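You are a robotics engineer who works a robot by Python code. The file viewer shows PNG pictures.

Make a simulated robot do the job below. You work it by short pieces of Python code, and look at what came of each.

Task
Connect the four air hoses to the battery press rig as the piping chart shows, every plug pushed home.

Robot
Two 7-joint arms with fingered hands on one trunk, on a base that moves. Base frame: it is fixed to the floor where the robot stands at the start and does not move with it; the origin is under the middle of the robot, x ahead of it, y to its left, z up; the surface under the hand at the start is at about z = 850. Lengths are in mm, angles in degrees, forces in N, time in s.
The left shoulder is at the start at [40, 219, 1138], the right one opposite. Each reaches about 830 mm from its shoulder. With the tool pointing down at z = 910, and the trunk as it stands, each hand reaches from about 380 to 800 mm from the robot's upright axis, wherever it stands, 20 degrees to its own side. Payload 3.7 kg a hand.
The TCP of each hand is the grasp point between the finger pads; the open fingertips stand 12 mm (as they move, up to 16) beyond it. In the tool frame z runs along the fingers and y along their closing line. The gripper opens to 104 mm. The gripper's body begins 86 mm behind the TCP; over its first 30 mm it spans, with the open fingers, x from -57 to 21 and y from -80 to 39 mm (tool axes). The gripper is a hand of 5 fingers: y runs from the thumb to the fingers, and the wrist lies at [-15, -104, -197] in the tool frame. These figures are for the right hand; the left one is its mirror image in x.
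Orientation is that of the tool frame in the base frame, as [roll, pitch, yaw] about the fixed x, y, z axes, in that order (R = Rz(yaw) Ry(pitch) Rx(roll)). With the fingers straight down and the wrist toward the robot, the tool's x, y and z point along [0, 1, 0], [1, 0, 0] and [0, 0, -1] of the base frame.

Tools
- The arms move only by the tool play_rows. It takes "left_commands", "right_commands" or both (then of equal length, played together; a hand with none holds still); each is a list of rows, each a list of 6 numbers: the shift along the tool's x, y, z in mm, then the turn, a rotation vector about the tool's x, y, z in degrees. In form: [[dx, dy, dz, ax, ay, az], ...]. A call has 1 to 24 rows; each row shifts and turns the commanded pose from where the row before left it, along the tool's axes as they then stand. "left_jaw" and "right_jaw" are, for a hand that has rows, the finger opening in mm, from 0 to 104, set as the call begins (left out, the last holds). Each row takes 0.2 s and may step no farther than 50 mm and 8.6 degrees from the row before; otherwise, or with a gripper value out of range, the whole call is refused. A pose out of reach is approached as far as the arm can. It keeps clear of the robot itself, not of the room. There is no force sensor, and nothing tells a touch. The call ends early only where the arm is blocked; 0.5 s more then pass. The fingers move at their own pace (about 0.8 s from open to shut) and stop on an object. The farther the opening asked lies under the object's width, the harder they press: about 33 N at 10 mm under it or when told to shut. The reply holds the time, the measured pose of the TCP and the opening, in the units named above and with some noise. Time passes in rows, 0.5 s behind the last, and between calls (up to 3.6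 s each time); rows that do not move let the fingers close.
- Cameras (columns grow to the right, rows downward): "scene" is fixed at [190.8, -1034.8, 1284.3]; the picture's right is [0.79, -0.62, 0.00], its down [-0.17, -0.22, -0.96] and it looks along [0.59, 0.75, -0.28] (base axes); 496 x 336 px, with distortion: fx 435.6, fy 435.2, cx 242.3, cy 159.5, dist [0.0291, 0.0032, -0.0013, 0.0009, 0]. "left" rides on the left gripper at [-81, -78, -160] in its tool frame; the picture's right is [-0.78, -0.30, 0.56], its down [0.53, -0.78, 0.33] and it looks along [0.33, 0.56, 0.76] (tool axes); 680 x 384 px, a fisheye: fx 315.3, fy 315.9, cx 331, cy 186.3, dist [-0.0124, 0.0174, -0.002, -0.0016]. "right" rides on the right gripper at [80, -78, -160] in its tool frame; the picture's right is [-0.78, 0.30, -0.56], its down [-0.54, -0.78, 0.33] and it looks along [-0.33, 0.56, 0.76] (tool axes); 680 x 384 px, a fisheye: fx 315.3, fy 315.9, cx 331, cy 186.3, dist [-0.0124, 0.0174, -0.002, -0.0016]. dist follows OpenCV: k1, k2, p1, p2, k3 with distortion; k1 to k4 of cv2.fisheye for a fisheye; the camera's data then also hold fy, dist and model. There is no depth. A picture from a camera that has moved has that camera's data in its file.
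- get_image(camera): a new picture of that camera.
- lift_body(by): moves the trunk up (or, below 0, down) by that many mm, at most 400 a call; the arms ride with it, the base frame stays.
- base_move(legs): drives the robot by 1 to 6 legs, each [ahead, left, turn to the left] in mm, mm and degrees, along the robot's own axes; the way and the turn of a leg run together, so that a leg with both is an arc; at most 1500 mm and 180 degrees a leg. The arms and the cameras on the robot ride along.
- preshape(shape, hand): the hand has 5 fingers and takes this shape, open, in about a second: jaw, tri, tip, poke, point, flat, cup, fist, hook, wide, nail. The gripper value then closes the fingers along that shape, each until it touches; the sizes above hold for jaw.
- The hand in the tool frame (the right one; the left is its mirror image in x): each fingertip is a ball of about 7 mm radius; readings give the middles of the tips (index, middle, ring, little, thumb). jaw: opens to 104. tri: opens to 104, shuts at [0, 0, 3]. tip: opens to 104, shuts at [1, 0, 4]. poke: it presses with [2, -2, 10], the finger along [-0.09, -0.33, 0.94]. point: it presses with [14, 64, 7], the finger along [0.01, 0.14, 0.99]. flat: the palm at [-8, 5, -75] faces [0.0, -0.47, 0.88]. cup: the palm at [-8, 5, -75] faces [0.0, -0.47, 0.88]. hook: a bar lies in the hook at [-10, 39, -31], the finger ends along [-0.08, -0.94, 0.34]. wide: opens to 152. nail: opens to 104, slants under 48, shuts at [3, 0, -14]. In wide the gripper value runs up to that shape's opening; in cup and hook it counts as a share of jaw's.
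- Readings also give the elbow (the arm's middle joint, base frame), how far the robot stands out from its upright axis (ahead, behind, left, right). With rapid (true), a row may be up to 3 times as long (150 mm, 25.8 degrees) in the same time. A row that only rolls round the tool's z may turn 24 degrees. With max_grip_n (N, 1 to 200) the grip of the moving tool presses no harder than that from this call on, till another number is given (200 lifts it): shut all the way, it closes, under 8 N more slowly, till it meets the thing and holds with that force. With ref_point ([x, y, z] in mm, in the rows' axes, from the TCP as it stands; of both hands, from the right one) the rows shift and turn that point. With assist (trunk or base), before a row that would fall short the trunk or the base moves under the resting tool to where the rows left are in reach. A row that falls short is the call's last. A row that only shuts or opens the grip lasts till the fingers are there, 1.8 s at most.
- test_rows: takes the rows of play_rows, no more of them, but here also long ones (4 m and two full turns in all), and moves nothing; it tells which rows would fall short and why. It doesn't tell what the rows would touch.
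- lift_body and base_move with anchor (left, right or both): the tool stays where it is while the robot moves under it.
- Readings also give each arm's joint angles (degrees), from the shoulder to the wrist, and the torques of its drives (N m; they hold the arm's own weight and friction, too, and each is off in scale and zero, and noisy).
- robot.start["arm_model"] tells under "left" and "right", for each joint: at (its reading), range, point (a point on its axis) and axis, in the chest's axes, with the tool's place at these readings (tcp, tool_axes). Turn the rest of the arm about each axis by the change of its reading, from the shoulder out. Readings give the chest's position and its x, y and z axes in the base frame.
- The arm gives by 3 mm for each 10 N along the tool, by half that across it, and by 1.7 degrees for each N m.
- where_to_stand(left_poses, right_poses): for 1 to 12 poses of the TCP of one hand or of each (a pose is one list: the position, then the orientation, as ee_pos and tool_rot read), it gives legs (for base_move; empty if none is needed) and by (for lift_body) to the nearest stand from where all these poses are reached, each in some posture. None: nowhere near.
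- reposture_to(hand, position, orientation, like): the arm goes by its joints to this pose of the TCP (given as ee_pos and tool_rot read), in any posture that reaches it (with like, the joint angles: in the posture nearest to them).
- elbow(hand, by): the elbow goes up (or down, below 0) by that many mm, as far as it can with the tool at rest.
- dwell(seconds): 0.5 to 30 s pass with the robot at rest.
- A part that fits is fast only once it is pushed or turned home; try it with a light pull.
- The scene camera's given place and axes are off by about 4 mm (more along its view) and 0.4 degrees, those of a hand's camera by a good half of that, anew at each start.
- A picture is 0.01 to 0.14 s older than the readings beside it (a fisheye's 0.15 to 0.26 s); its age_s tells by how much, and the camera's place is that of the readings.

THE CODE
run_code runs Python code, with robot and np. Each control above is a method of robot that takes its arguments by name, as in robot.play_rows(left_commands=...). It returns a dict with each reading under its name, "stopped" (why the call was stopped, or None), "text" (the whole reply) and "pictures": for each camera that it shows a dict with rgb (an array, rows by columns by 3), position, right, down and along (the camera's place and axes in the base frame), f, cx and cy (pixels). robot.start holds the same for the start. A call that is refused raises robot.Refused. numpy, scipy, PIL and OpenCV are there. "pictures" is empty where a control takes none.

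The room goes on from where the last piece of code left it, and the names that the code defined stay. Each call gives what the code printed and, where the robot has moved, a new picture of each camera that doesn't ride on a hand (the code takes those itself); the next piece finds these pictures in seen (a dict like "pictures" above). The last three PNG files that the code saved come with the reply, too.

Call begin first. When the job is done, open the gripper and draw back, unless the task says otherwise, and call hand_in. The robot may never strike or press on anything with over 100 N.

Request:
begin()

```text
The code runs in /workdir/runs/start0.
time_s: 0.0
left_ee_pos: [449.4, 61.9, 1169.0]
left_tool_rot: [-179.9, -0.1, 89.9]
left_grip_width: 103.8
left_shape: jaw
left_fingertips: [[-5.9, 57.7, 3.3], [10.8, 57.8, 4.4], [27.6, 59.9, 0.1], [43.2, 57.1, -18.5], [-0.1, -59.5, 1.7]]
left_joint angles: [107.6, 25.1, -65.4, 104.4, 76.2, -109.4, 73.2]
left_joint torques: [14.08, -0.68, 6.13, -2.13, -0.43, 0.17, 0.1]
left_elbow: [319.4, 336.5, 1235.5]
right_ee_pos: [443.1, -269.9, 1186.5]
right_tool_rot: [179.9, 0.0, 89.9]
right_grip_width: 103.6
right_shape: jaw
right_fingertips: [[6.0, 58.1, 3.5], [-10.7, 59.0, 3.8], [-27.8, 59.0, 0.0], [-43.6, 56.5, -19.7], [0.6, -59.0, 2.1]]
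right_joint angles: [97.6, 53.6, -47.3, 108.1, -101.5, 112.1, -134.3]
right_joint torques: [12.38, -2.39, 4.11, -1.04, -0.35, -0.6, 0.2]
right_elbow: [235.6, -464.3, 1180.5]
trunk travel left (down, up): [-375.0, 96.0]
robot x, y, heading: [-2.8, 0.9, 0.3]
stands out: [525.0, 359.0, 406.0, 546.0]
chest position: [1.7, -2.1, 1137.2]
chest axes: [[1.0, 0.0, -0.002], [0.0, 1.0, 0.001], [0.002, -0.001, 1.0]]
at 0 s; pictures: scene
```

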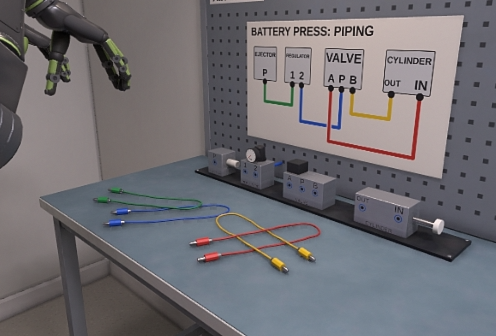

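```python
import numpy as np, cv2
from PIL import Image
print(robot.start.keys())
for k,v in robot.start.items():
    if k not in ('pictures','text'): print(k, v)
print(robot.start['pictures'].keys())
def save(name,rgb,s=1):
    im=Image.fromarray(rgb)
    if s!=1: im=im.resize((int(im.width*s),int(im.height*s)),Image.LANCZOS)
    im.save(name)
P={}
for c in ('scene','left','right'):
    r=robot.get_image(camera=c)
    P[c]=r['pictures'][c]
    print({k:v for k,v in P[c].items() if k!='rgb'})
    save(c+'.png',P[c]['rgb'],3 if c=='scene' else 2)
```

```text
dict_keys(['stopped', 'text', 'time_s', 'left_ee_pos', 'left_tool_rot', 'left_grip_width', 'left_shape', 'left_fingertips', 'left_joint angles', 'left_joint torques', 'left_elbow', 'right_ee_pos', 'right_tool_rot', 'right_grip_width', 'right_shape', 'right_fingertips', 'right_joint angles', 'right_joint torques', 'right_elbow', 'trunk travel left (down, up)', 'robot x, y, heading', 'stands out', 'chest position', 'chest axes', 'pictures', 'arm_model'])
stopped None
time_s 0.0
left_ee_pos [449.4, 61.9, 1169.0]
left_tool_rot [-179.9, -0.1, 89.9]
left_grip_width 103.8
left_shape jaw
left_fingertips [[-5.9, 57.7, 3.3], [10.8, 57.8, 4.4], [27.6, 59.9, 0.1], [43.2, 57.1, -18.5], [-0.1, -59.5, 1.7]]
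left_joint angles [107.6, 25.1, -65.4, 104.4, 76.2, -109.4, 73.2]
left_joint torques [14.08, -0.68, 6.13, -2.13, -0.43, 0.17, 0.1]
left_elbow [319.4, 336.5, 1235.5]
right_ee_pos [443.1, -269.9, 1186.5]
right_tool_rot [179.9, 0.0, 89.9]
right_grip_width 103.6
right_shape jaw
right_fingertips [[6.0, 58.1, 3.5], [-10.7, 59.0, 3.8], [-27.8, 59.0, 0.0], [-43.6, 56.5, -19.7], [0.6, -59.0, 2.1]]
right_joint angles [97.6, 53.6, -47.3, 108.1, -101.5, 112.1, -134.3]
right_joint torques [12.38, -2.39, 4.11, -1.04, -0.35, -0.6, 0.2]
right_elbow [235.6, -464.3, 1180.5]
trunk travel left (down, up) [-375.0, 96.0]
robot x, y, heading [-2.8, 0.9, 0.3]
stands out [525.0, 359.0, 406.0, 546.0]
chest position [1.7, -2.1, 1137.2]
chest axes [[1.0, 0.0, -0.002], [0.0, 1.0, 0.001], [0.002, -0.001, 1.0]]
arm_model {'left': {'at': [107.64, 25.08, -65.38, 104.45, 76.18, -109.36, 73.21], 'range': [[-66.0, 170.0], [-23.0, 147.0], [-147.0, 147.0], [2.0, 144.0], [-164.0, 164.0], [-115.0, 115.0], [-172.0, 172.0]], 'point': [[37.7, 151.7, 0.5], [37.7, 220.2, 0.5], [119.8, 260.6, 26.7], [316.1, 338.3, 98.2], [335.7, 257.9, 146.4], [339.1, 78.1, 232.0], [372.3, 78.1, 188.2]], 'axis': [[0.0, -1.0, 0.001], [-0.3049, 0.0009, 0.9524], [-0.8626, -0.4242, -0.2757], [0.4454, -0.3781, -0.8116], [-0.0172, 0.9027, -0.4299], [-0.7629, -0.2898, -0.5779], [-0.604, 0.0008, 0.797]], 'slides': [False, False, False, False, False, False, False], 'tcp': [444.1, 62.9, 35.1], 'tool_axes': [[-0.0003, 1.0, -0.0012], [1.0, 0.0003, 0.0028], [0.0028, -0.0012, -1.0]]}, 'right': {'at': [97.58, 53.65, -47.29, 108.07, -101.55, 112.05, -134.25], 'range': [[-66.0, 170.0], [-23.0, 147.0], [-147.0, 147.0], [2.0, 144.0], [-164.0, 164.0], [-115.0, 115.0], [-172.0, 172.0]], 'point': [[37.7, -149.5, 0.8], [37.7, -218.0, 0.9], [93.6, -294.7,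 8.5], [234.0, -464.7, 41.3], [275.3, -415.1, 112.1], [332.8, -282.8, 249.3], [366.1, -282.9, 205.5]], 'axis': [[0.0, -1.0, 0.001], [0.1339, -0.001, -0.991], [0.5874, -0.8053, 0.0801], [-0.6397, -0.4014, 0.6554], [0.289, 0.6646, 0.6891], [-0.5697, 0.6979, -0.4341], [0.6046, -0.0019, -0.7965]], 'slides': [False, False, False, False, False, False, False], 'tcp': [438.0, -268.2, 52.4], 'tool_axes': [[0.0012, 1.0, -0.0015], [1.0, -0.0012, 0.0035], [0.0035, -0.0015, -1.0]]}}
dict_keys(['scene', 'right', 'left'])
{'position': array([  190.8, -1034.8,  1284.3]), 'right': array([ 0.7864, -0.6177,  0.    ]), 'down': array([-0.1737, -0.2212, -0.9596]), 'along': array([ 0.5928,  0.7547, -0.2813]), 'f': 435.6, 'cx': 242.3, 'cy': 159.5, 'fy': 435.2, 'dist': array([ 0.0291,  0.0032, -0.0013,  0.0009,  0.    ]), 'model': 'radial', 'age_s': 0.047}
{'position': array([ 371. ,  -20. , 1330.6]), 'right': array([-0.2957, -0.7752, -0.5583]), 'down': array([-0.778 ,  0.5345, -0.3301]), 'along': array([ 0.5544,  0.3367, -0.7612]), 'f': 315.3, 'cx': 331.0, 'cy': 186.3, 'fy': 315.9, 'dist': array([-0.0124,  0.0174, -0.002 , -0.0016]), 'model': 'fisheye', 'age_s': 0.161}
{'position': array([ 364.7, -189.5, 1347.8]), 'right': array([ 0.2956, -0.7775,  0.5551]), 'down': array([-0.7771, -0.5337, -0.3338]), 'along': array([ 0.5558, -0.3326, -0.7619]), 'f': 315.3, 'cx': 331.0, 'cy': 186.3, 'fy': 315.9, 'dist': array([-0.0124,  0.0174, -0.002 , -0.0016]), 'model': 'fisheye', 'age_s': 0.201}
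at 0 s; pictures: scene.png, left.png, right.png
```

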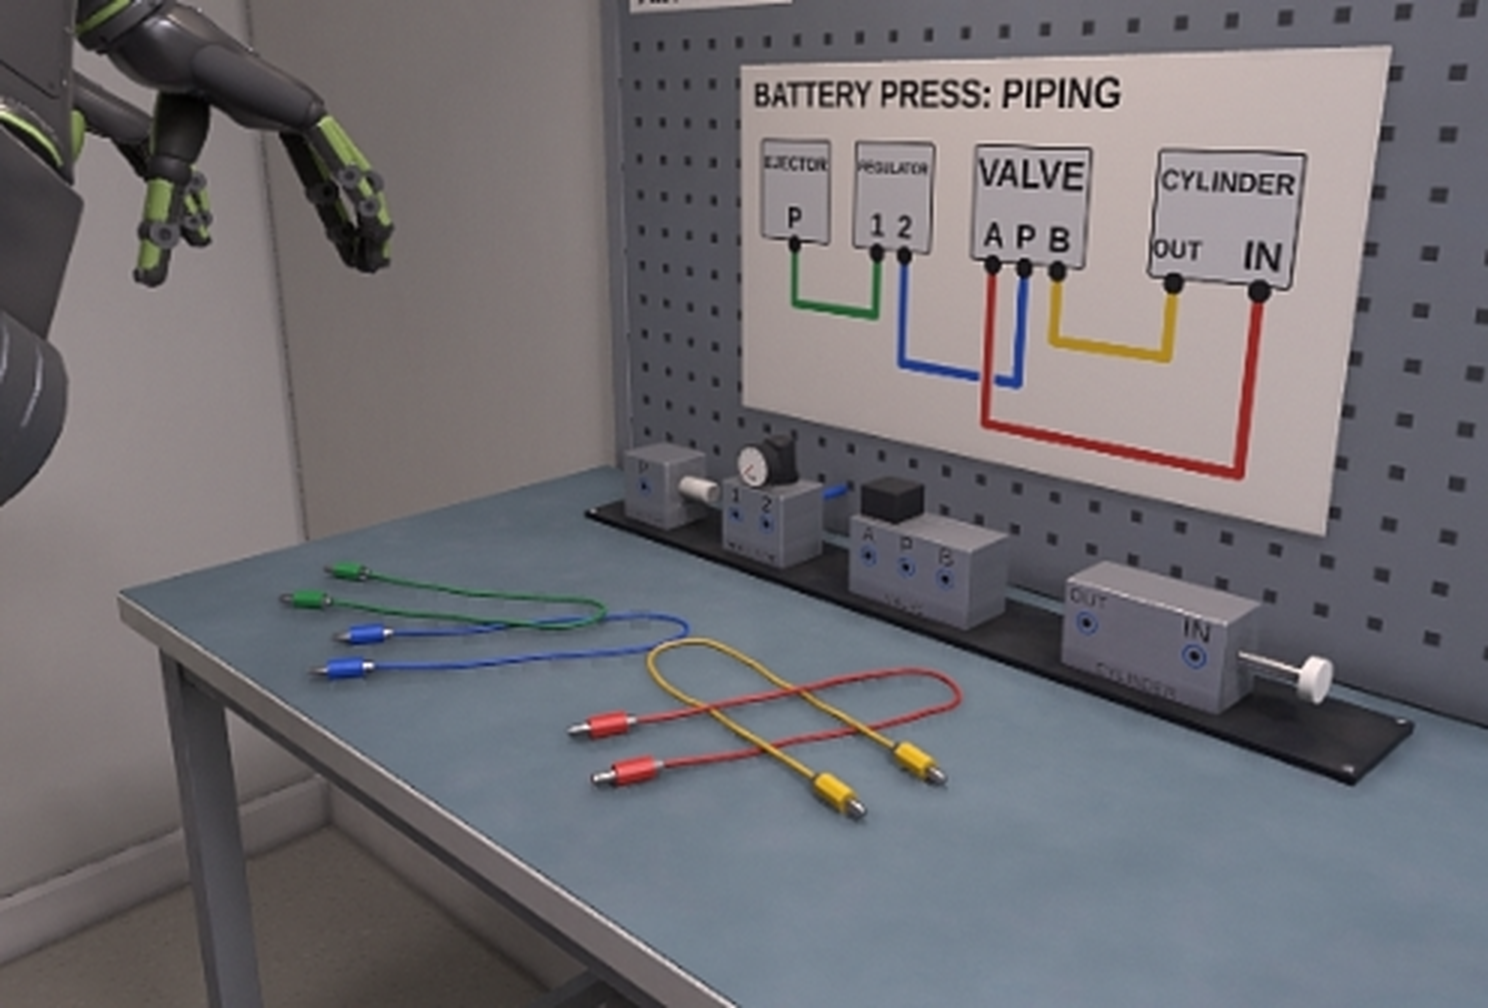

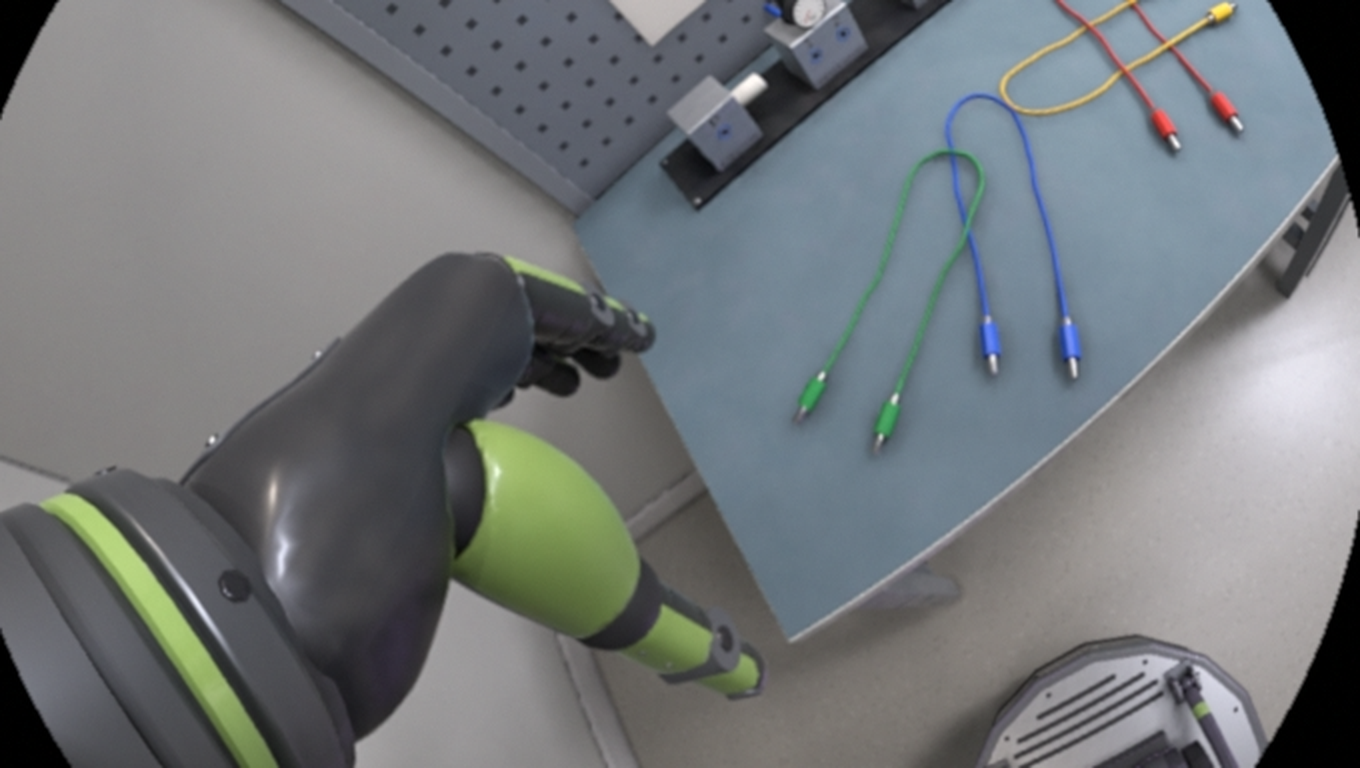

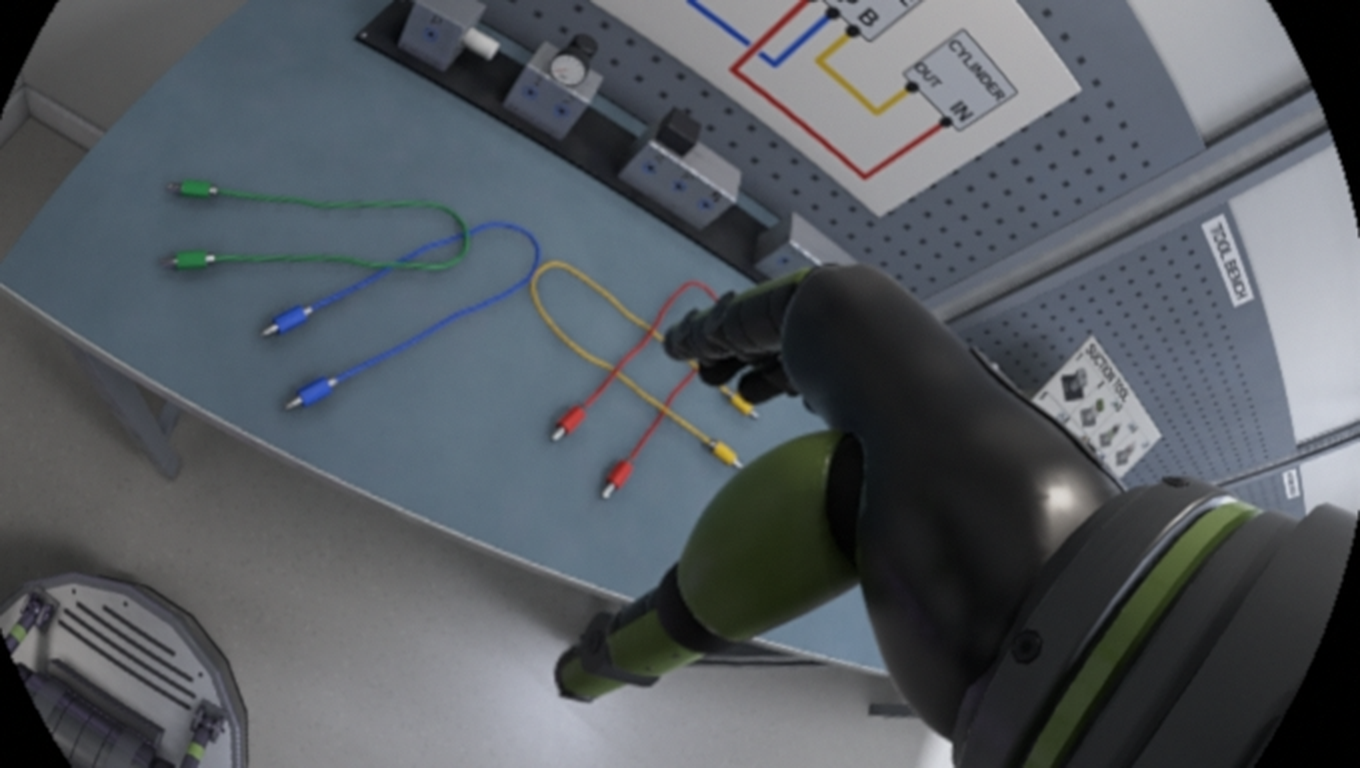

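```python
from scipy.spatial.transform import Rotation as Rot
from PIL import ImageDraw
np.set_printoptions(precision=1,suppress=True,linewidth=150)
def camR(p): return np.array([p['right'],p['down'],p['along']],float)
def proj(p,X):
    X=np.asarray(X,float); sh=X.shape[:-1]
    c=(X.reshape(-1,3)-p['position'])@camR(p).T
    d=p['dist']
    if p['model']=='fisheye':
        r=np.hypot(c[:,0],c[:,1])+1e-12; th=np.arctan2(r,c[:,2])
        td=th*(1+d[0]*th**2+d[1]*th**4+d[2]*th**6+d[3]*th**8)
        u=p['f']*td*c[:,0]/r+p['cx']; v=p['fy']*td*c[:,1]/r+p['cy']
        bad=th>1.5
    else:
        x=c[:,0]/c[:,2]; y=c[:,1]/c[:,2]; r2=x*x+y*y
        k=1+d[0]*r2+d[1]*r2*r2+d[4]*r2**3
        u=p['f']*(x*k+2*d[2]*x*y+d[3]*(r2+2*x*x))+p['cx']; v=p['fy']*(y*k+d[2]*(r2+2*y*y)+2*d[3]*x*y)+p['cy']
        bad=c[:,2]<=0
    u[bad]=-1e4; v[bad]=-1e4
    return np.stack([u,v],-1).reshape(sh+(2,))
def ray(p,uv):
    K=np.array([[p['f'],0,p['cx']],[0,p['fy'],p['cy']],[0,0,1]])
    if p['model']=='fisheye':
        a=(uv[0]-p['cx'])/p['f']; b=(uv[1]-p['cy'])/p['fy']; td=np.hypot(a,b)+1e-12; th=td; d=p['dist']
        for i in range(20): th=td/(1+d[0]*th**2+d[1]*th**4+d[2]*th**6+d[3]*th**8)
        c=np.array([np.sin(th)*a/td,np.sin(th)*b/td,np.cos(th)])
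    else:
        q=cv2.undistortPoints(np.array([[uv]],float),K,p['dist'])[0,0]; c=np.array([q[0],q[1],1])
    w=camR(p).T@c
    return w/np.linalg.norm(w)
def tri(obs):
    A=np.zeros((3,3)); b=np.zeros(3)
    for p,uv in obs:
        d=ray(p,uv); M=np.eye(3)-np.outer(d,d); A+=M; b+=M@p['position']
    X=np.linalg.solve(A,b)
    return X,[np.round(proj(p,X)-uv,1).tolist() for p,uv in obs]
def onplane(p,uv,val,ax=2):
    d=ray(p,uv); return p['position']+d*(val-p['position'][ax])/d[ax]
def ortho(p,O,U,V,ur,vr,s=2,grid=50,interp=cv2.INTER_CUBIC):
    # image col ~ u from ur[0] to ur[1], row ~ v from vr[0] to vr[1]
    nu=int(abs(ur[1]-ur[0])*s); nv=int(abs(vr[1]-vr[0])*s)
    us=np.linspace(ur[0],ur[1],nu,endpoint=False); vs=np.linspace(vr[0],vr[1],nv,endpoint=False)
    X=np.array(O,float)+us[None,:,None]*np.array(U,float)+vs[:,None,None]*np.array(V,float)
    m=proj(p,X).astype(np.float32)
    im=Image.fromarray(cv2.remap(p['rgb'],m[...,0],m[...,1],interp))
    if grid:
        dr=ImageDraw.Draw(im,'RGBA')
        for u in np.arange(np.ceil(min(ur)/grid)*grid,max(ur)+1e-6,grid):
            c=(u-ur[0])/(ur[1]-ur[0])*nu; dr.line([(c,0),(c,nv)],fill=(255,255,255,50)); dr.text((c+2,2),'%g'%u,fill=(255,255,0,255))
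        for v in np.arange(np.ceil(min(vr)/grid)*grid,max(vr)+1e-6,grid):
            c=(v-vr[0])/(vr[1]-vr[0])*nv; dr.line([(0,c),(nu,c)],fill=(255,255,255,50)); dr.text((2,c+2),'%g'%v,fill=(255,255,0,255))
    return im
def top(p,z,yr,xr,s=2,grid=50): return ortho(p,[0,0,z],[0,1,0],[1,0,0],yr,xr,s,grid)
def front(p,x,yr,zr,s=2,grid=50): return ortho(p,[x,0,0],[0,1,0],[0,0,1],yr,zr,s,grid)
def s3(u,v): return ((u+.5)/3-.5,(v+.5)/3-.5)
def s2(u,v): return ((u+.5)/2-.5,(v+.5)/2-.5)
S,L,R=P['scene'],P['left'],P['right']
pts={'ejP':[(S,s3(644,486)),(L,s2(724,132)),(R,s2(431,34))],
'r1':[(S,s3(735,514)),(L,s2(816,55)),(R,s2(531,92))],
'r2':[(S,s3(766,524)),(L,s2(843,34)),(R,s2(560,112))],
'A':[(S,s3(868,555)),(R,s2(651,168))],
'P':[(S,s3(906,567)),(R,s2(679,186))],
'B':[(S,s3(945,579)),(R,s2(705,205))],
'g1':[(S,s3(348,571)),(L,s2(813,393)),(R,s2(196,188))],
'g2':[(S,s3(308,599)),(L,s2(887,418)),(R,s2(191,260))],
'b1':[(S,s3(366,634)),(L,s2(990,339)),(R,s2(290,319))],
'b2':[(S,s3(345,668)),(L,s2(1070,341)),(R,s2(315,392))],
'r_1':[(S,s3(609,724)),(L,s2(1163,124)),(R,s2(571,419))],
'r_2':[(S,s3(635,770)),(L,s2(1224,106)),(R,s2(620,474))],
'y1':[(S,s3(833,793)),(L,s2(1221,12)),(R,s2(724,453))],
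'y2':[(S,s3(913,759)),(R,s2(742,404))]}
for k,o in pts.items(): print(k,*tri(o))
top(R,855,(200,-700),(950,350),1.5).save('a.png')
top(L,855,(200,-700),(950,350),1.5).save('b.png')
top(S,855,(200,-700),(950,350),1.5).save('c.png')
```

```text
ejP [893.1   3.8 903.7] [[-1.8, 2.3], [0.6, -0.6], [2.2, -3.3]]
r1 [ 907.  -125.4  904.1] [[-1.8, 2.5], [0.5, -0.4], [2.4, -3.1]]
r2 [ 911.5 -164.4  902.7] [[-2.1, 2.9], [0.6, -0.3], [2.8, -3.5]]
A [ 923.5 -285.4  904.8] [[-2.1, 2.8], [3.0, -2.5]]
P [ 929.5 -324.4  904. ] [[-2.1, 2.8], [2.9, -2.4]]
B [ 933.7 -363.3  903.4] [[-2.3, 3.2], [3.1, -2.6]]
g1 [606.   63.6 865.5] [[-2.1, 1.2], [0.4, -0.7], [1.9, -2.7]]
g2 [551.7  19.5 865.4] [[-2.3, 1.2], [0.7, -0.5], [2.0, -3.3]]
b1 [560.4 -82.4 864.5] [[-2.3, 1.3], [0.4, -0.5], [2.1, -3.0]]
b2 [ 521.6 -133.8  864.5] [[-2.5, 1.2], [0.5, -0.2], [2.2, -3.2]]
r_1 [ 627.3 -336.1  862.9] [[-2.9, 2.2], [0.0, -0.1], [2.8, -2.9]]
r_2 [ 605.4 -400.4  862.9] [[-3.1, 2.3], [-0.1, -0.1], [2.7, -2.8]]
y1 [ 686.4 -502.   863.4] [[-2.5, 2.5], [0.1, 0.2], [2.4, -2.3]]
y2 [ 752.2 -506.1  865.6] [[-2.6, 2.9], [2.6, -2.3]]
at 0 s; pictures: a.png, b.png, c.png
```

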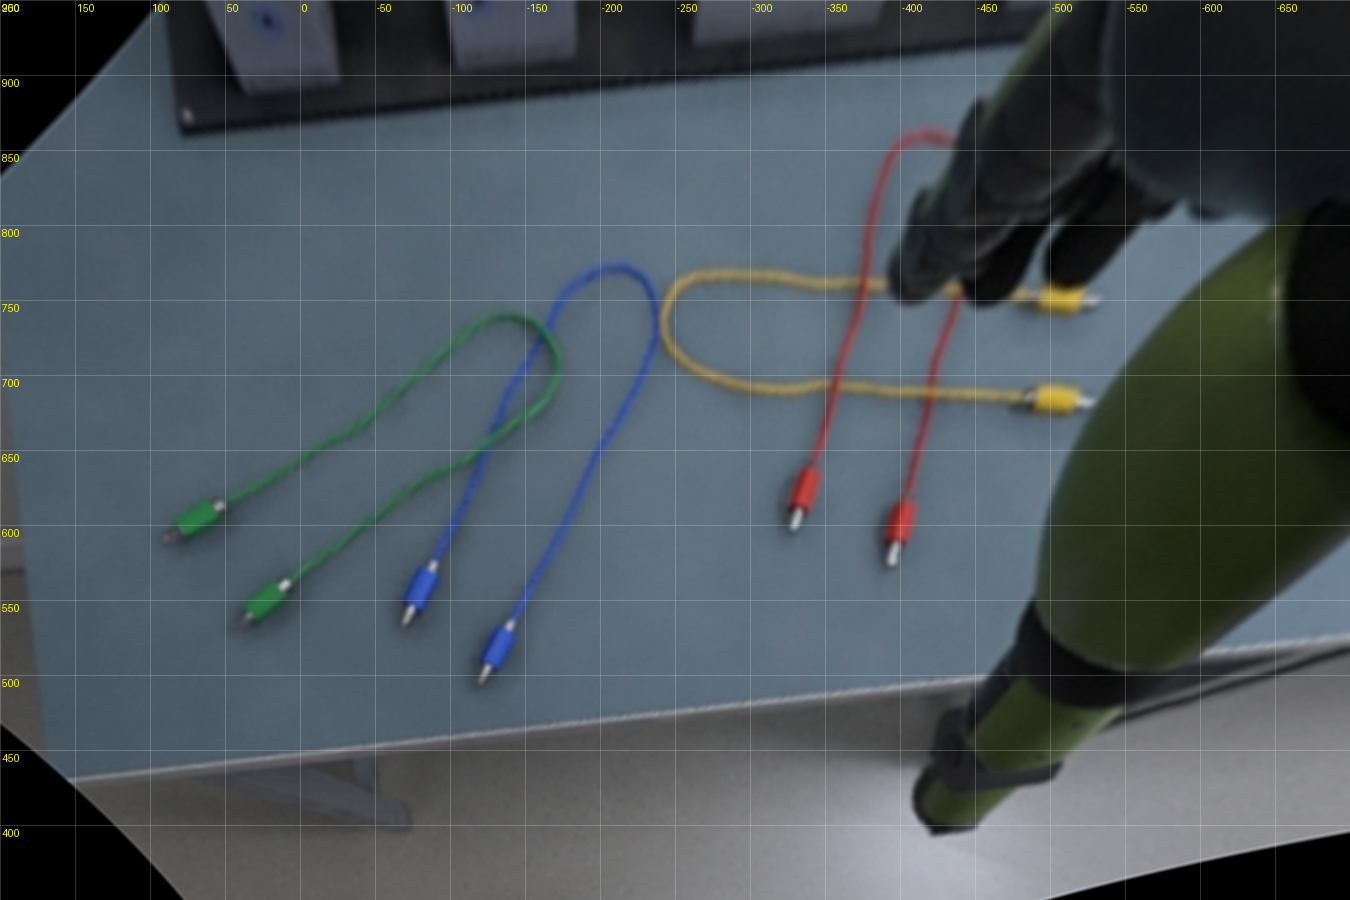

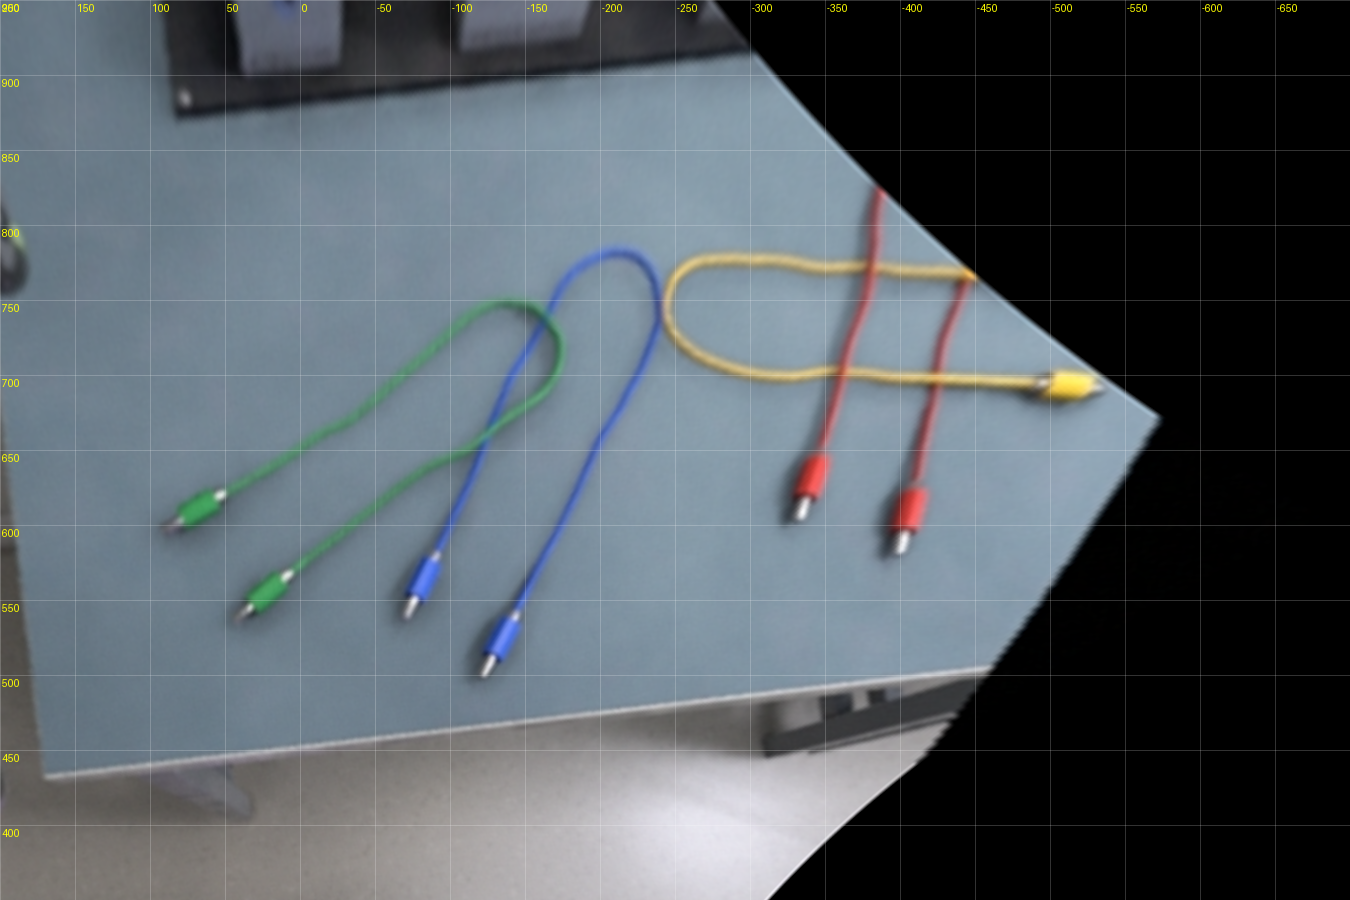

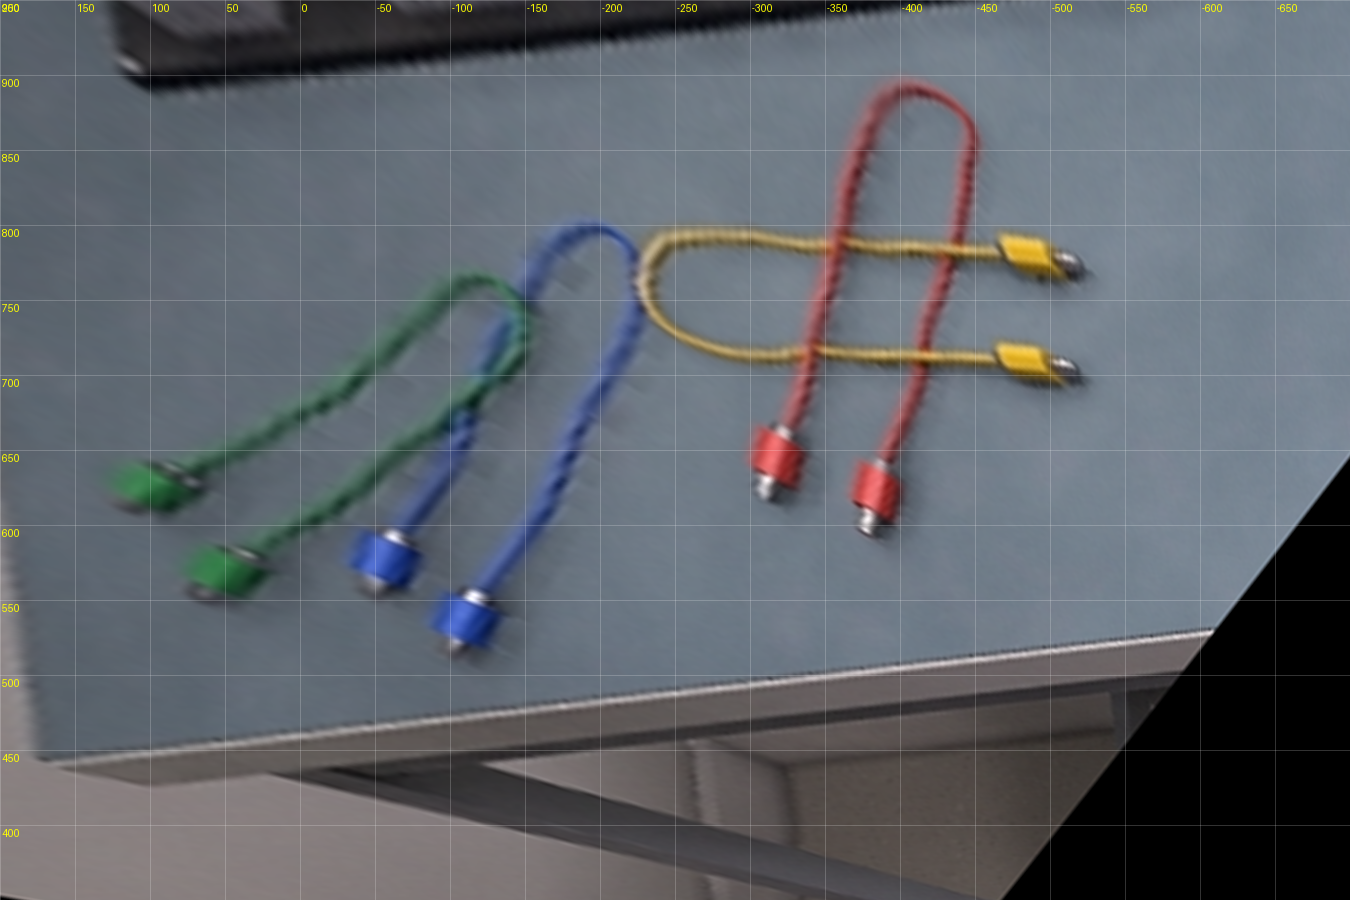

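```python
import time
ST=dict(robot.start)
def upd(r):
    global ST
    for k,v in r.items():
        if k not in('pictures',): ST[k]=v
    return r
r=upd(robot.preshape(shape='tri',hand='right')); print(r['text'])
r=upd(robot.preshape(shape='tip',hand='left')); print(r['left_fingertips'])
Z=[[0]*6]
r=upd(robot.play_rows(left_commands=Z*3,right_commands=Z*3,left_jaw=16,right_jaw=16)); print(r['text'])
for c in ('left','right'):
    r=robot.get_image(camera=c); save(c+'.png',r['pictures'][c]['rgb'],2)
print(r.keys())
r=robot.get_image(camera='scene'); save('scene.png',r['pictures']['scene']['rgb'][:150,:200],5)
```

```text
time_s: 0.9
left_ee_pos: [449.0, 62.0, 1169.0]
left_tool_rot: [-179.9, -0.2, 89.9]
left_grip_width: 103.8
left_shape: jaw
left_fingertips: [[-5.9, 57.7, 3.3], [10.8, 57.8, 4.4], [27.6, 59.9, 0.1], [43.2, 57.1, -18.5], [-0.1, -59.5, 1.7]]
left_joint angles: [107.7, 25.1, -65.4, 104.4, 76.2, -109.4, 73.2]
left_joint torques: [13.97, -0.5, 5.88, -2.09, -0.45, 0.2, 0.12]
left_elbow: [319.4, 336.5, 1235.5]
right_ee_pos: [442.7, -269.9, 1186.2]
right_tool_rot: [-180.0, -0.1, 89.9]
right_grip_width: 102.0
right_shape: tri
right_fingertips: [[8.2, 58.0, 2.1], [-8.8, 59.1, 3.5], [-25.0, -8.3, -49.3], [-36.0, -9.1, -55.1], [0.6, -59.0, 2.1]]
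right_joint angles: [97.5, 53.7, -47.3, 108.1, -101.5, 112.1, -134.2]
right_joint torques: [12.52, -1.93, 3.96, -1.08, -0.37, -0.56, 0.17]
right_elbow: [235.6, -464.3, 1180.5]
trunk travel left (down, up): [-375.0, 96.0]
robot x, y, heading: [-2.8, 0.9, 0.3]
stands out: [525.0, 359.0, 406.0, 546.0]
chest position: [1.6, -2.1, 1137.2]
chest axes: [[1.0, 0.0, -0.002], [0.0, 1.0, 0.001], [0.002, -0.001, 1.0]]
[[0.4, 59.0, 3.0], [9.2, -4.3, -42.3], [25.3, -8.3, -50.6], [36.2, -9.7, -55.6], [-0.1, -59.5, 1.7]]
time_s: 5.0
left_ee_pos: [447.2, 61.7, 1170.7]
left_tool_rot: [-179.9, -0.2, 89.9]
left_grip_width: 14.3
left_shape: tip
left_fingertips: [[-1.1, 14.8, 4.7], [8.5, -4.3, -47.2], [25.2, -7.1, -54.7], [35.5, -8.1, -61.1], [0.1, -16.1, 3.0]]
left_joint angles: [107.8, 25.2, -65.2, 104.6, 76.4, -109.6, 73.3]
left_joint torques: [13.6, 0.34, 6.06, -2.03, -0.33, 0.08, 0.1]
left_elbow: [317.2, 340.3, 1237.8]
right_ee_pos: [440.5, -269.7, 1189.1]
right_tool_rot: [-180.0, -0.1, 89.9]
right_grip_width: 16.4
right_shape: tri
right_fingertips: [[9.8, 15.3, 4.0], [-7.6, 14.6, 3.6], [-24.7, -6.6, -55.0], [-35.7, -8.2, -61.9], [0.1, -16.1, 2.3]]
right_joint angles: [97.8, 53.5, -47.2, 108.1, -101.3, 112.4, -134.0]
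right_joint torques: [12.5, -2.57, 4.59, -0.97, -0.28, -0.5, 0.22]
right_elbow: [238.4, -467.7, 1178.7]
left joints allow a turn about the tool's z of: [150.0, -110.0]
right joints allow a turn about the tool's z of: [120.0, -30.0]
trunk travel left (down, up): [-375.0, 96.0]
robot x, y, heading: [-2.8, 0.9, 0.3]
stands out: [495.0, 359.0, 406.0, 545.0]
chest position: [1.6, -2.1, 1137.2]
chest axes: [[1.0, 0.0, -0.0019], [0.0, 1.0, 0.0009], [0.0019, -0.0009, 1.0]]
dict_keys(['stopped', 'text', 'taken', 'pictures'])
at 5 s; pictures: scene, left.png, right.png, scene.png
```

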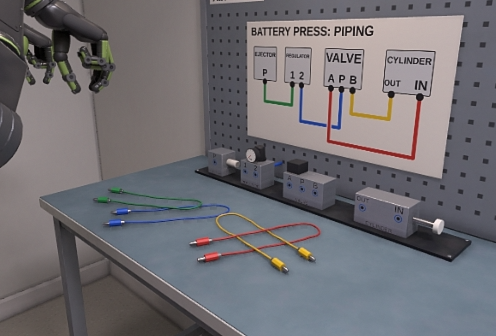

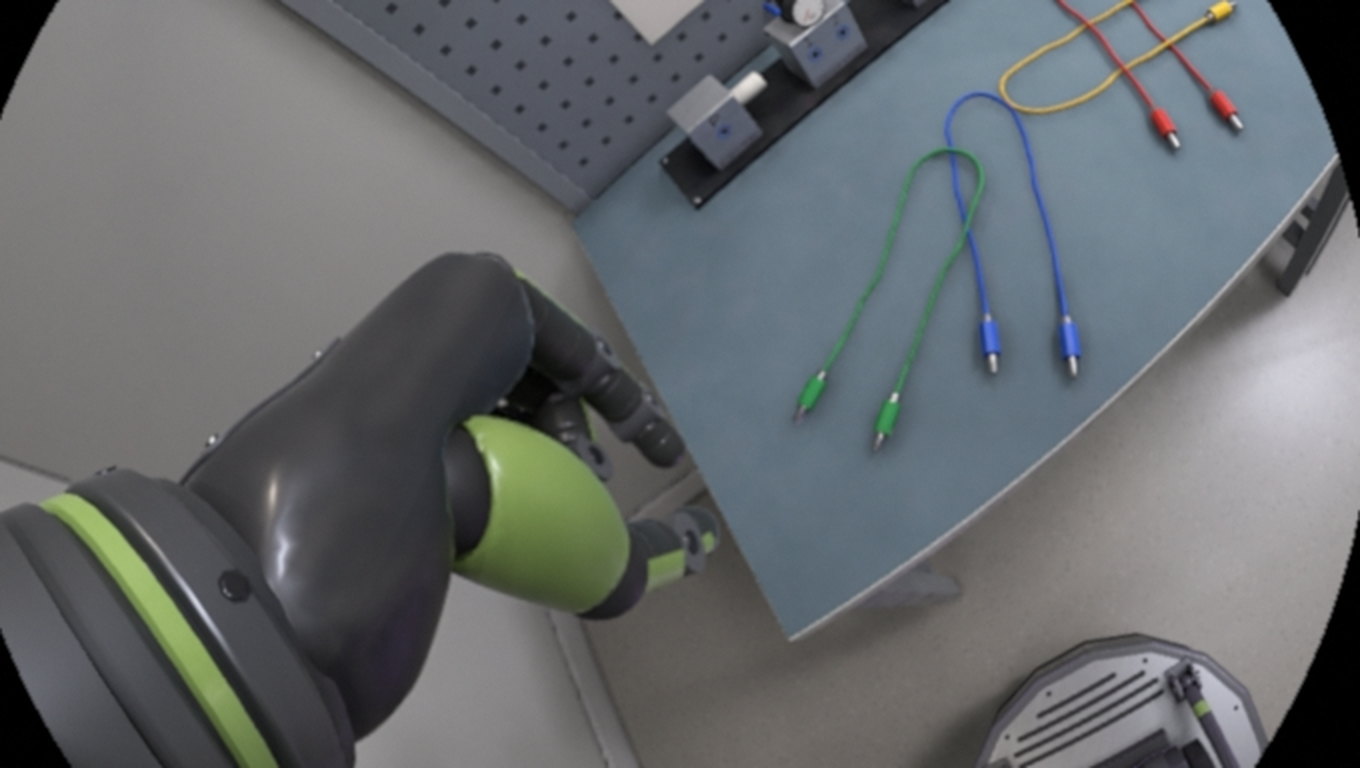

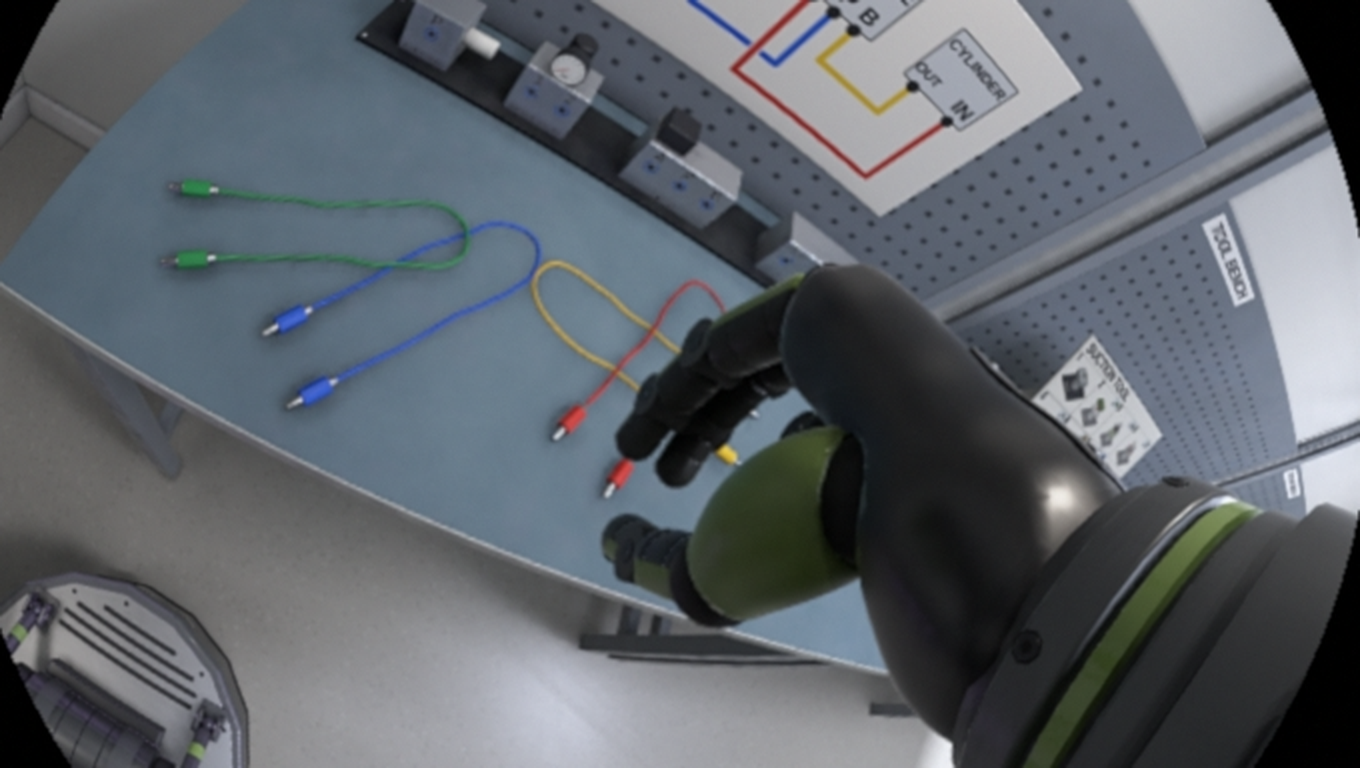

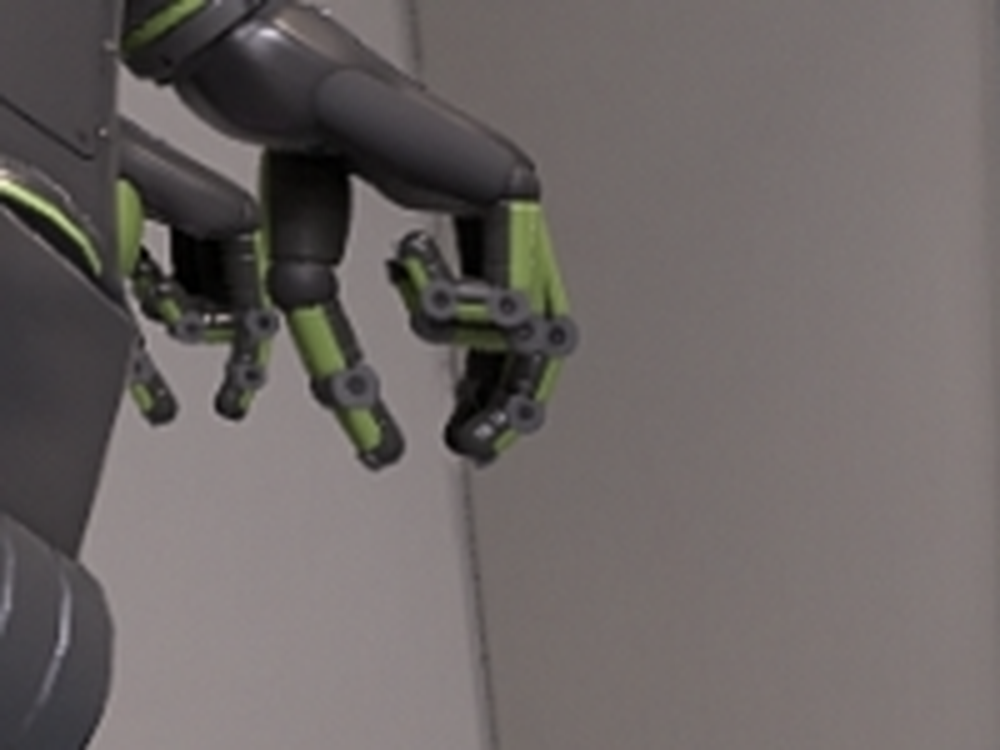

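```python
from scipy.optimize import least_squares
AM=robot.start['arm_model']
def rv(v): return Rot.from_rotvec(v).as_matrix()
def skew(a): return np.array([[0,-a[2],a[1]],[a[2],0,-a[0]],[-a[1],a[0],0]])
_AM={}
for h in AM:
    m=AM[h]; ax=np.array(m['axis'],float); ax/=np.linalg.norm(ax,axis=1)[:,None]
    T=np.array(m['tool_axes'],float).T; u,_,vt=np.linalg.svd(T); T=u@vt
    _AM[h]=dict(at=np.array(m['at']),rng=np.array(m['range']),pt=np.array(m['point'],float),ax=ax,K=[skew(a) for a in ax],tcp=np.array(m['tcp'],float),T=T)
def fk(h,q,full=False):
    m=_AM[h]; Rm=np.eye(3); t=np.zeros(3); pts=[]; axs=[]
    for i in range(7):
        a=np.radians(q[i]-m['at'][i]); K=m['K'][i]
        pts.append(Rm@m['pt'][i]+t); axs.append(Rm@m['ax'][i])
        Ri=np.eye(3)+np.sin(a)*K+(1-np.cos(a))*K@K
        t=Rm@(m['pt'][i]-Ri@m['pt'][i])+t; Rm=Rm@Ri
    p=Rm@m['tcp']+t; Rt=Rm@m['T']
    return (p,Rt,np.array(pts),np.array(axs)) if full else (p,Rt)
def ik(h,p,Rt,q0,it=80,cen=0.3):
    m=_AM[h]; q=np.array(q0,float); lo,hi=m['rng'].T; mid=(lo+hi)/2; half=(hi-lo)/2
    for k in range(it):
        pp,RR,pts,axs=fk(h,q,True)
        e=np.r_[(p-pp)/300,Rot.from_matrix(Rt@RR.T).as_rotvec()]
        J=np.vstack([np.cross(axs,pp-pts).T/300,axs.T])
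        Ji=J.T@np.linalg.inv(J@J.T+1e-3*np.eye(6))
        u=(q-mid)/half
        g=-cen*u**7 if k<it-10 else 0*u
        dq=Ji@e+(np.eye(7)-np.linalg.pinv(J)@J)@g
        n=np.abs(dq).max()
        if n>0.3: dq*=0.3/n
        q=np.clip(q+np.degrees(dq),lo,hi)
    pp,RR=fk(h,q)
    err=np.linalg.norm(p-pp)+300*np.linalg.norm(Rot.from_matrix(Rt@RR.T).as_rotvec())
    return q,err,np.minimum(q-lo,hi-q).min()
def gR(h,yaw,tilt):
    # tool frame for a plug whose nose points along yaw; hand leans back by tilt
    y,a=np.radians([yaw,tilt]); d=np.array([np.cos(y),np.sin(y),0]); up=np.array([0,0,1.])
    z=d*np.sin(a)-up*np.cos(a); x=d*np.cos(a)+up*np.sin(a)
    if h=='left': x=-x
    return np.array([x,np.cross(z,x),z]).T
def eul(Rm): return Rot.from_matrix(Rm).as_euler('xyz',degrees=True)
def Rof(e): return Rot.from_euler('xyz',e,degrees=True).as_matrix()
for h in ('left','right'):
    print(fk(h,ST[h+'_joint angles'])[0]+ST['chest position'],ST[h+'_ee_pos'])
rng=np.random.default_rng(0)
def best(h,p,Rt,n=8):
    out=[]
    for i in range(n):
        m=_AM[h]; q0=rng.uniform(*m['rng'].T) if i else m['at']
        q,e,mg=ik(h,p,Rt,q0,50)
        if e<2: out.append((mg,q))
    out.sort(key=lambda t:-t[0]); return out
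t0=time.time()
for tilt in (0,25):
  for x,y in ((700,-100),(700,-300),(600,-200)):
    o=best('right',np.array([x,y,-235.]),gR('right',0,tilt))
    print('ins',tilt,x,y,[(round(a),np.round(q).tolist()) for a,q in o[:3]])
  for x,y in ((450,-100),(450,-300),(550,-200)):
    o=best('right',np.array([x,y,-275.]),gR('right',155,tilt))
    print('pick',tilt,x,y,[(round(a),np.round(q).tolist()) for a,q in o[:3]])
print(time.time()-t0)
```

```text
[ 444.3   61.8 1173.8] [447.2, 61.7, 1170.7]
[ 438.  -269.4 1190.8] [440.5, -269.7, 1189.1]
ins 0 700 -100 []
ins 0 700 -300 []
ins 0 600 -200 [(19, [102.0, 8.0, -128.0, 54.0, -86.0, 93.0, -49.0]), (16, [97.0, 11.0, -117.0, 54.0, -97.0, 99.0, -50.0]), (16, [97.0, 11.0, -115.0, 54.0, -98.0, 99.0, -50.0])]
pick 0 450 -100 [(16, [32.0, 22.0, -23.0, 108.0, -124.0, 93.0, 156.0]), (1, [-65.0, 144.0, 40.0, 108.0, 113.0, -16.0, -16.0])]
pick 0 450 -300 [(46, [78.0, 72.0, -90.0, 98.0, 113.0, -52.0, -50.0]), (37, [37.0, 63.0, -35.0, 98.0, -85.0, 71.0, 135.0]), (2, [-49.0, 145.0, -3.0, 98.0, -148.0, -34.0, -122.0])]
pick 0 550 -200 [(53, [82.0, 48.0, -92.0, 79.0, 111.0, -52.0, -43.0]), (1, [103.0, -22.0, 127.0, 79.0, 104.0, 81.0, 55.0])]
ins 25 700 -100 [(7, [83.0, -16.0, -85.0, 12.0, 38.0, -85.0, 130.0]), (7, [85.0, -16.0, -106.0, 12.0, -120.0, 83.0, -48.0]), (7, [85.0, -16.0, -107.0, 12.0, -120.0, 83.0, -48.0])]
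ins 25 700 -300 [(36, [91.0, 21.0, -110.0, 50.0, -121.0, 79.0, -44.0]), (35, [91.0, 21.0, -108.0, 50.0, -122.0, 80.0, -44.0]), (30, [84.0, 22.0, -92.0, 50.0, 45.0, -85.0, 132.0])]
ins 25 600 -200 [(23, [99.0, 21.0, -116.0, 82.0, -116.0, 92.0, -18.0])]
pick 25 450 -100 [(37, [51.0, 36.0, -49.0, 88.0, 95.0, -78.0, -20.0]), (28, [96.0, 40.0, -119.0, 88.0, -36.0, 45.0, 139.0])]
pick 25 450 -300 [(40, [77.0, 60.0, -90.0, 73.0, -48.0, 75.0, 125.0]), (27, [53.0, 54.0, -49.0, 72.0, 111.0, -88.0, -46.0])]
pick 25 550 -200 [(33, [73.0, 33.0, -72.0, 46.0, -63.0, 82.0, 130.0]), (16, [90.0, -7.0, 119.0, 46.0, 102.0, 99.0, 86.0])]
2.473165512084961
at 5 s; pictures: none, as the robot has not moved
```

```python
print(onplane(S,s3(65,400),0,1),onplane(S,s3(82,205),0,1),onplane(S,s3(0,503),0,1))
def pose(h): return np.array(ST[h+'_ee_pos'],float),Rof(ST[h+'_tool_rot'])
def mkrows(p0,R0,p1,R1,step=35,astep=7,nmin=1):
    dr=Rot.from_matrix(R0.T@R1).as_rotvec()
    n=int(max(nmin,np.ceil(np.linalg.norm(p1-p0)/step),np.ceil(np.degrees(np.linalg.norm(dr))/astep)))
    rows=[]; Rc=R0
    for i in range(n):
        rows.append(np.r_[Rc.T@(p1-p0)/n,np.degrees(dr)/n].tolist()); Rc=Rc@rv(dr/n)
    return rows
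def play(h,rows,jaw=None,**kw):
    r=None
    for i in range(0,len(rows),24):
        a={h+'_commands':rows[i:i+24]}
        if jaw is not None: a[h+'_jaw']=jaw
        r=upd(robot.play_rows(**a,**kw))
        if r['stopped']: print('STOPPED',r['stopped']); break
    return r
def goto(h,p,Rt=None,step=35,astep=7,jaw=None,fix=0,test=True,**kw):
    p0,R0=pose(h); p=np.array(p,float); Rt=R0 if Rt is None else Rt
    rows=mkrows(p0,R0,p,Rt,step,astep)
    r=play(h,rows,jaw,**kw)
    for i in range(fix):
        if r['stopped']: break
        p0,R0=pose(h); r=play(h,mkrows(p0,R0,p,Rt,step,astep))
    p0,R0=pose(h)
    e=np.linalg.norm(p0-p); ea=np.degrees(np.linalg.norm(Rot.from_matrix(R0.T@Rt).as_rotvec()))
    if e>4 or ea>2: print('goto off',h,p0-p,round(ea,1),r['text'][:300])
    return r
def trial(h,way):
    p0,R0=pose(h); rows=[]
    for p,Rt in way:
        rows+=mkrows(p0,R0,np.array(p,float),Rt,300,45); p0,R0=np.array(p,float),Rt
    return robot.test_rows(**{h+'_commands':rows})['text']
def snap(c):
    p=robot.get_image(camera=c)['pictures'][c]
    p=dict(p)
    if c!='scene': p['tcp'],p['R']=pose(c); p['q']=np.array(ST[c+'_joint angles'])
    p['name']=c
    return p
def info(h):
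    print(h,'pos',ST[h+'_ee_pos'],'rot',ST[h+'_tool_rot'],'w',ST[h+'_grip_width'],'q',ST[h+'_joint angles'],'elbow',ST[h+'_elbow'])
print(trial('right',[([480,-330,1100],gR('right',170,0))]))
print(trial('right',[([480,-330,1100],gR('right',10,0))]))
print(trial('left',[([480,150,1100],gR('left',-170,0))]))
print(trial('left',[([480,150,1100],gR('left',-10,0))]))
top(R,0,(400,-900),(1000,-300),0.8,100).save('a.png')
top(L,0,(700,-600),(1000,-300),0.8,100).save('b.png')
```

```text
[ 389.2    0.  1069.9] [ 418.8    0.  1207.9] [ 337.6    0.  1001.2]
right hand would fall short: row 1, 2 (row 1: joint 7 at its end (1 is at the shoulder); short by 11.0 mm and 8.0 degrees; another posture of the arm reaches the last pose; with assist the robot looks for a place from which the rows are in reach)
right fingertips at the last pose, as now bent (base frame): [[475.0, -313.0, 1095.0], [492.0, -316.0, 1095.0], [504.0, -341.0, 1154.0], [515.0, -344.0, 1161.0], [478.0, -346.0, 1096.0]]
every row is in reach
right fingertips at the last pose, as now bent (base frame): [[492.0, -343.0, 1095.0], [476.0, -346.0, 1095.0], [455.0, -327.0, 1154.0], [444.0, -328.0, 1161.0], [478.0, -314.0, 1096.0]]
every row is in reach
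left fingertips at the last pose, as now bent (base frame): [[482.0, 135.0, 1096.0], [488.0, 156.0, 1147.0], [504.0, 161.0, 1155.0], [514.0, 164.0, 1161.0], [477.0, 166.0, 1097.0]]
every row is in reach
left fingertips at the last pose, as now bent (base frame): [[484.0, 164.0, 1096.0], [471.0, 148.0, 1147.0], [454.0, 147.0, 1155.0], [443.0, 148.0, 1161.0], [478.0, 134.0, 1097.0]]
at 5 s; pictures: scene, a.png, b.png
```

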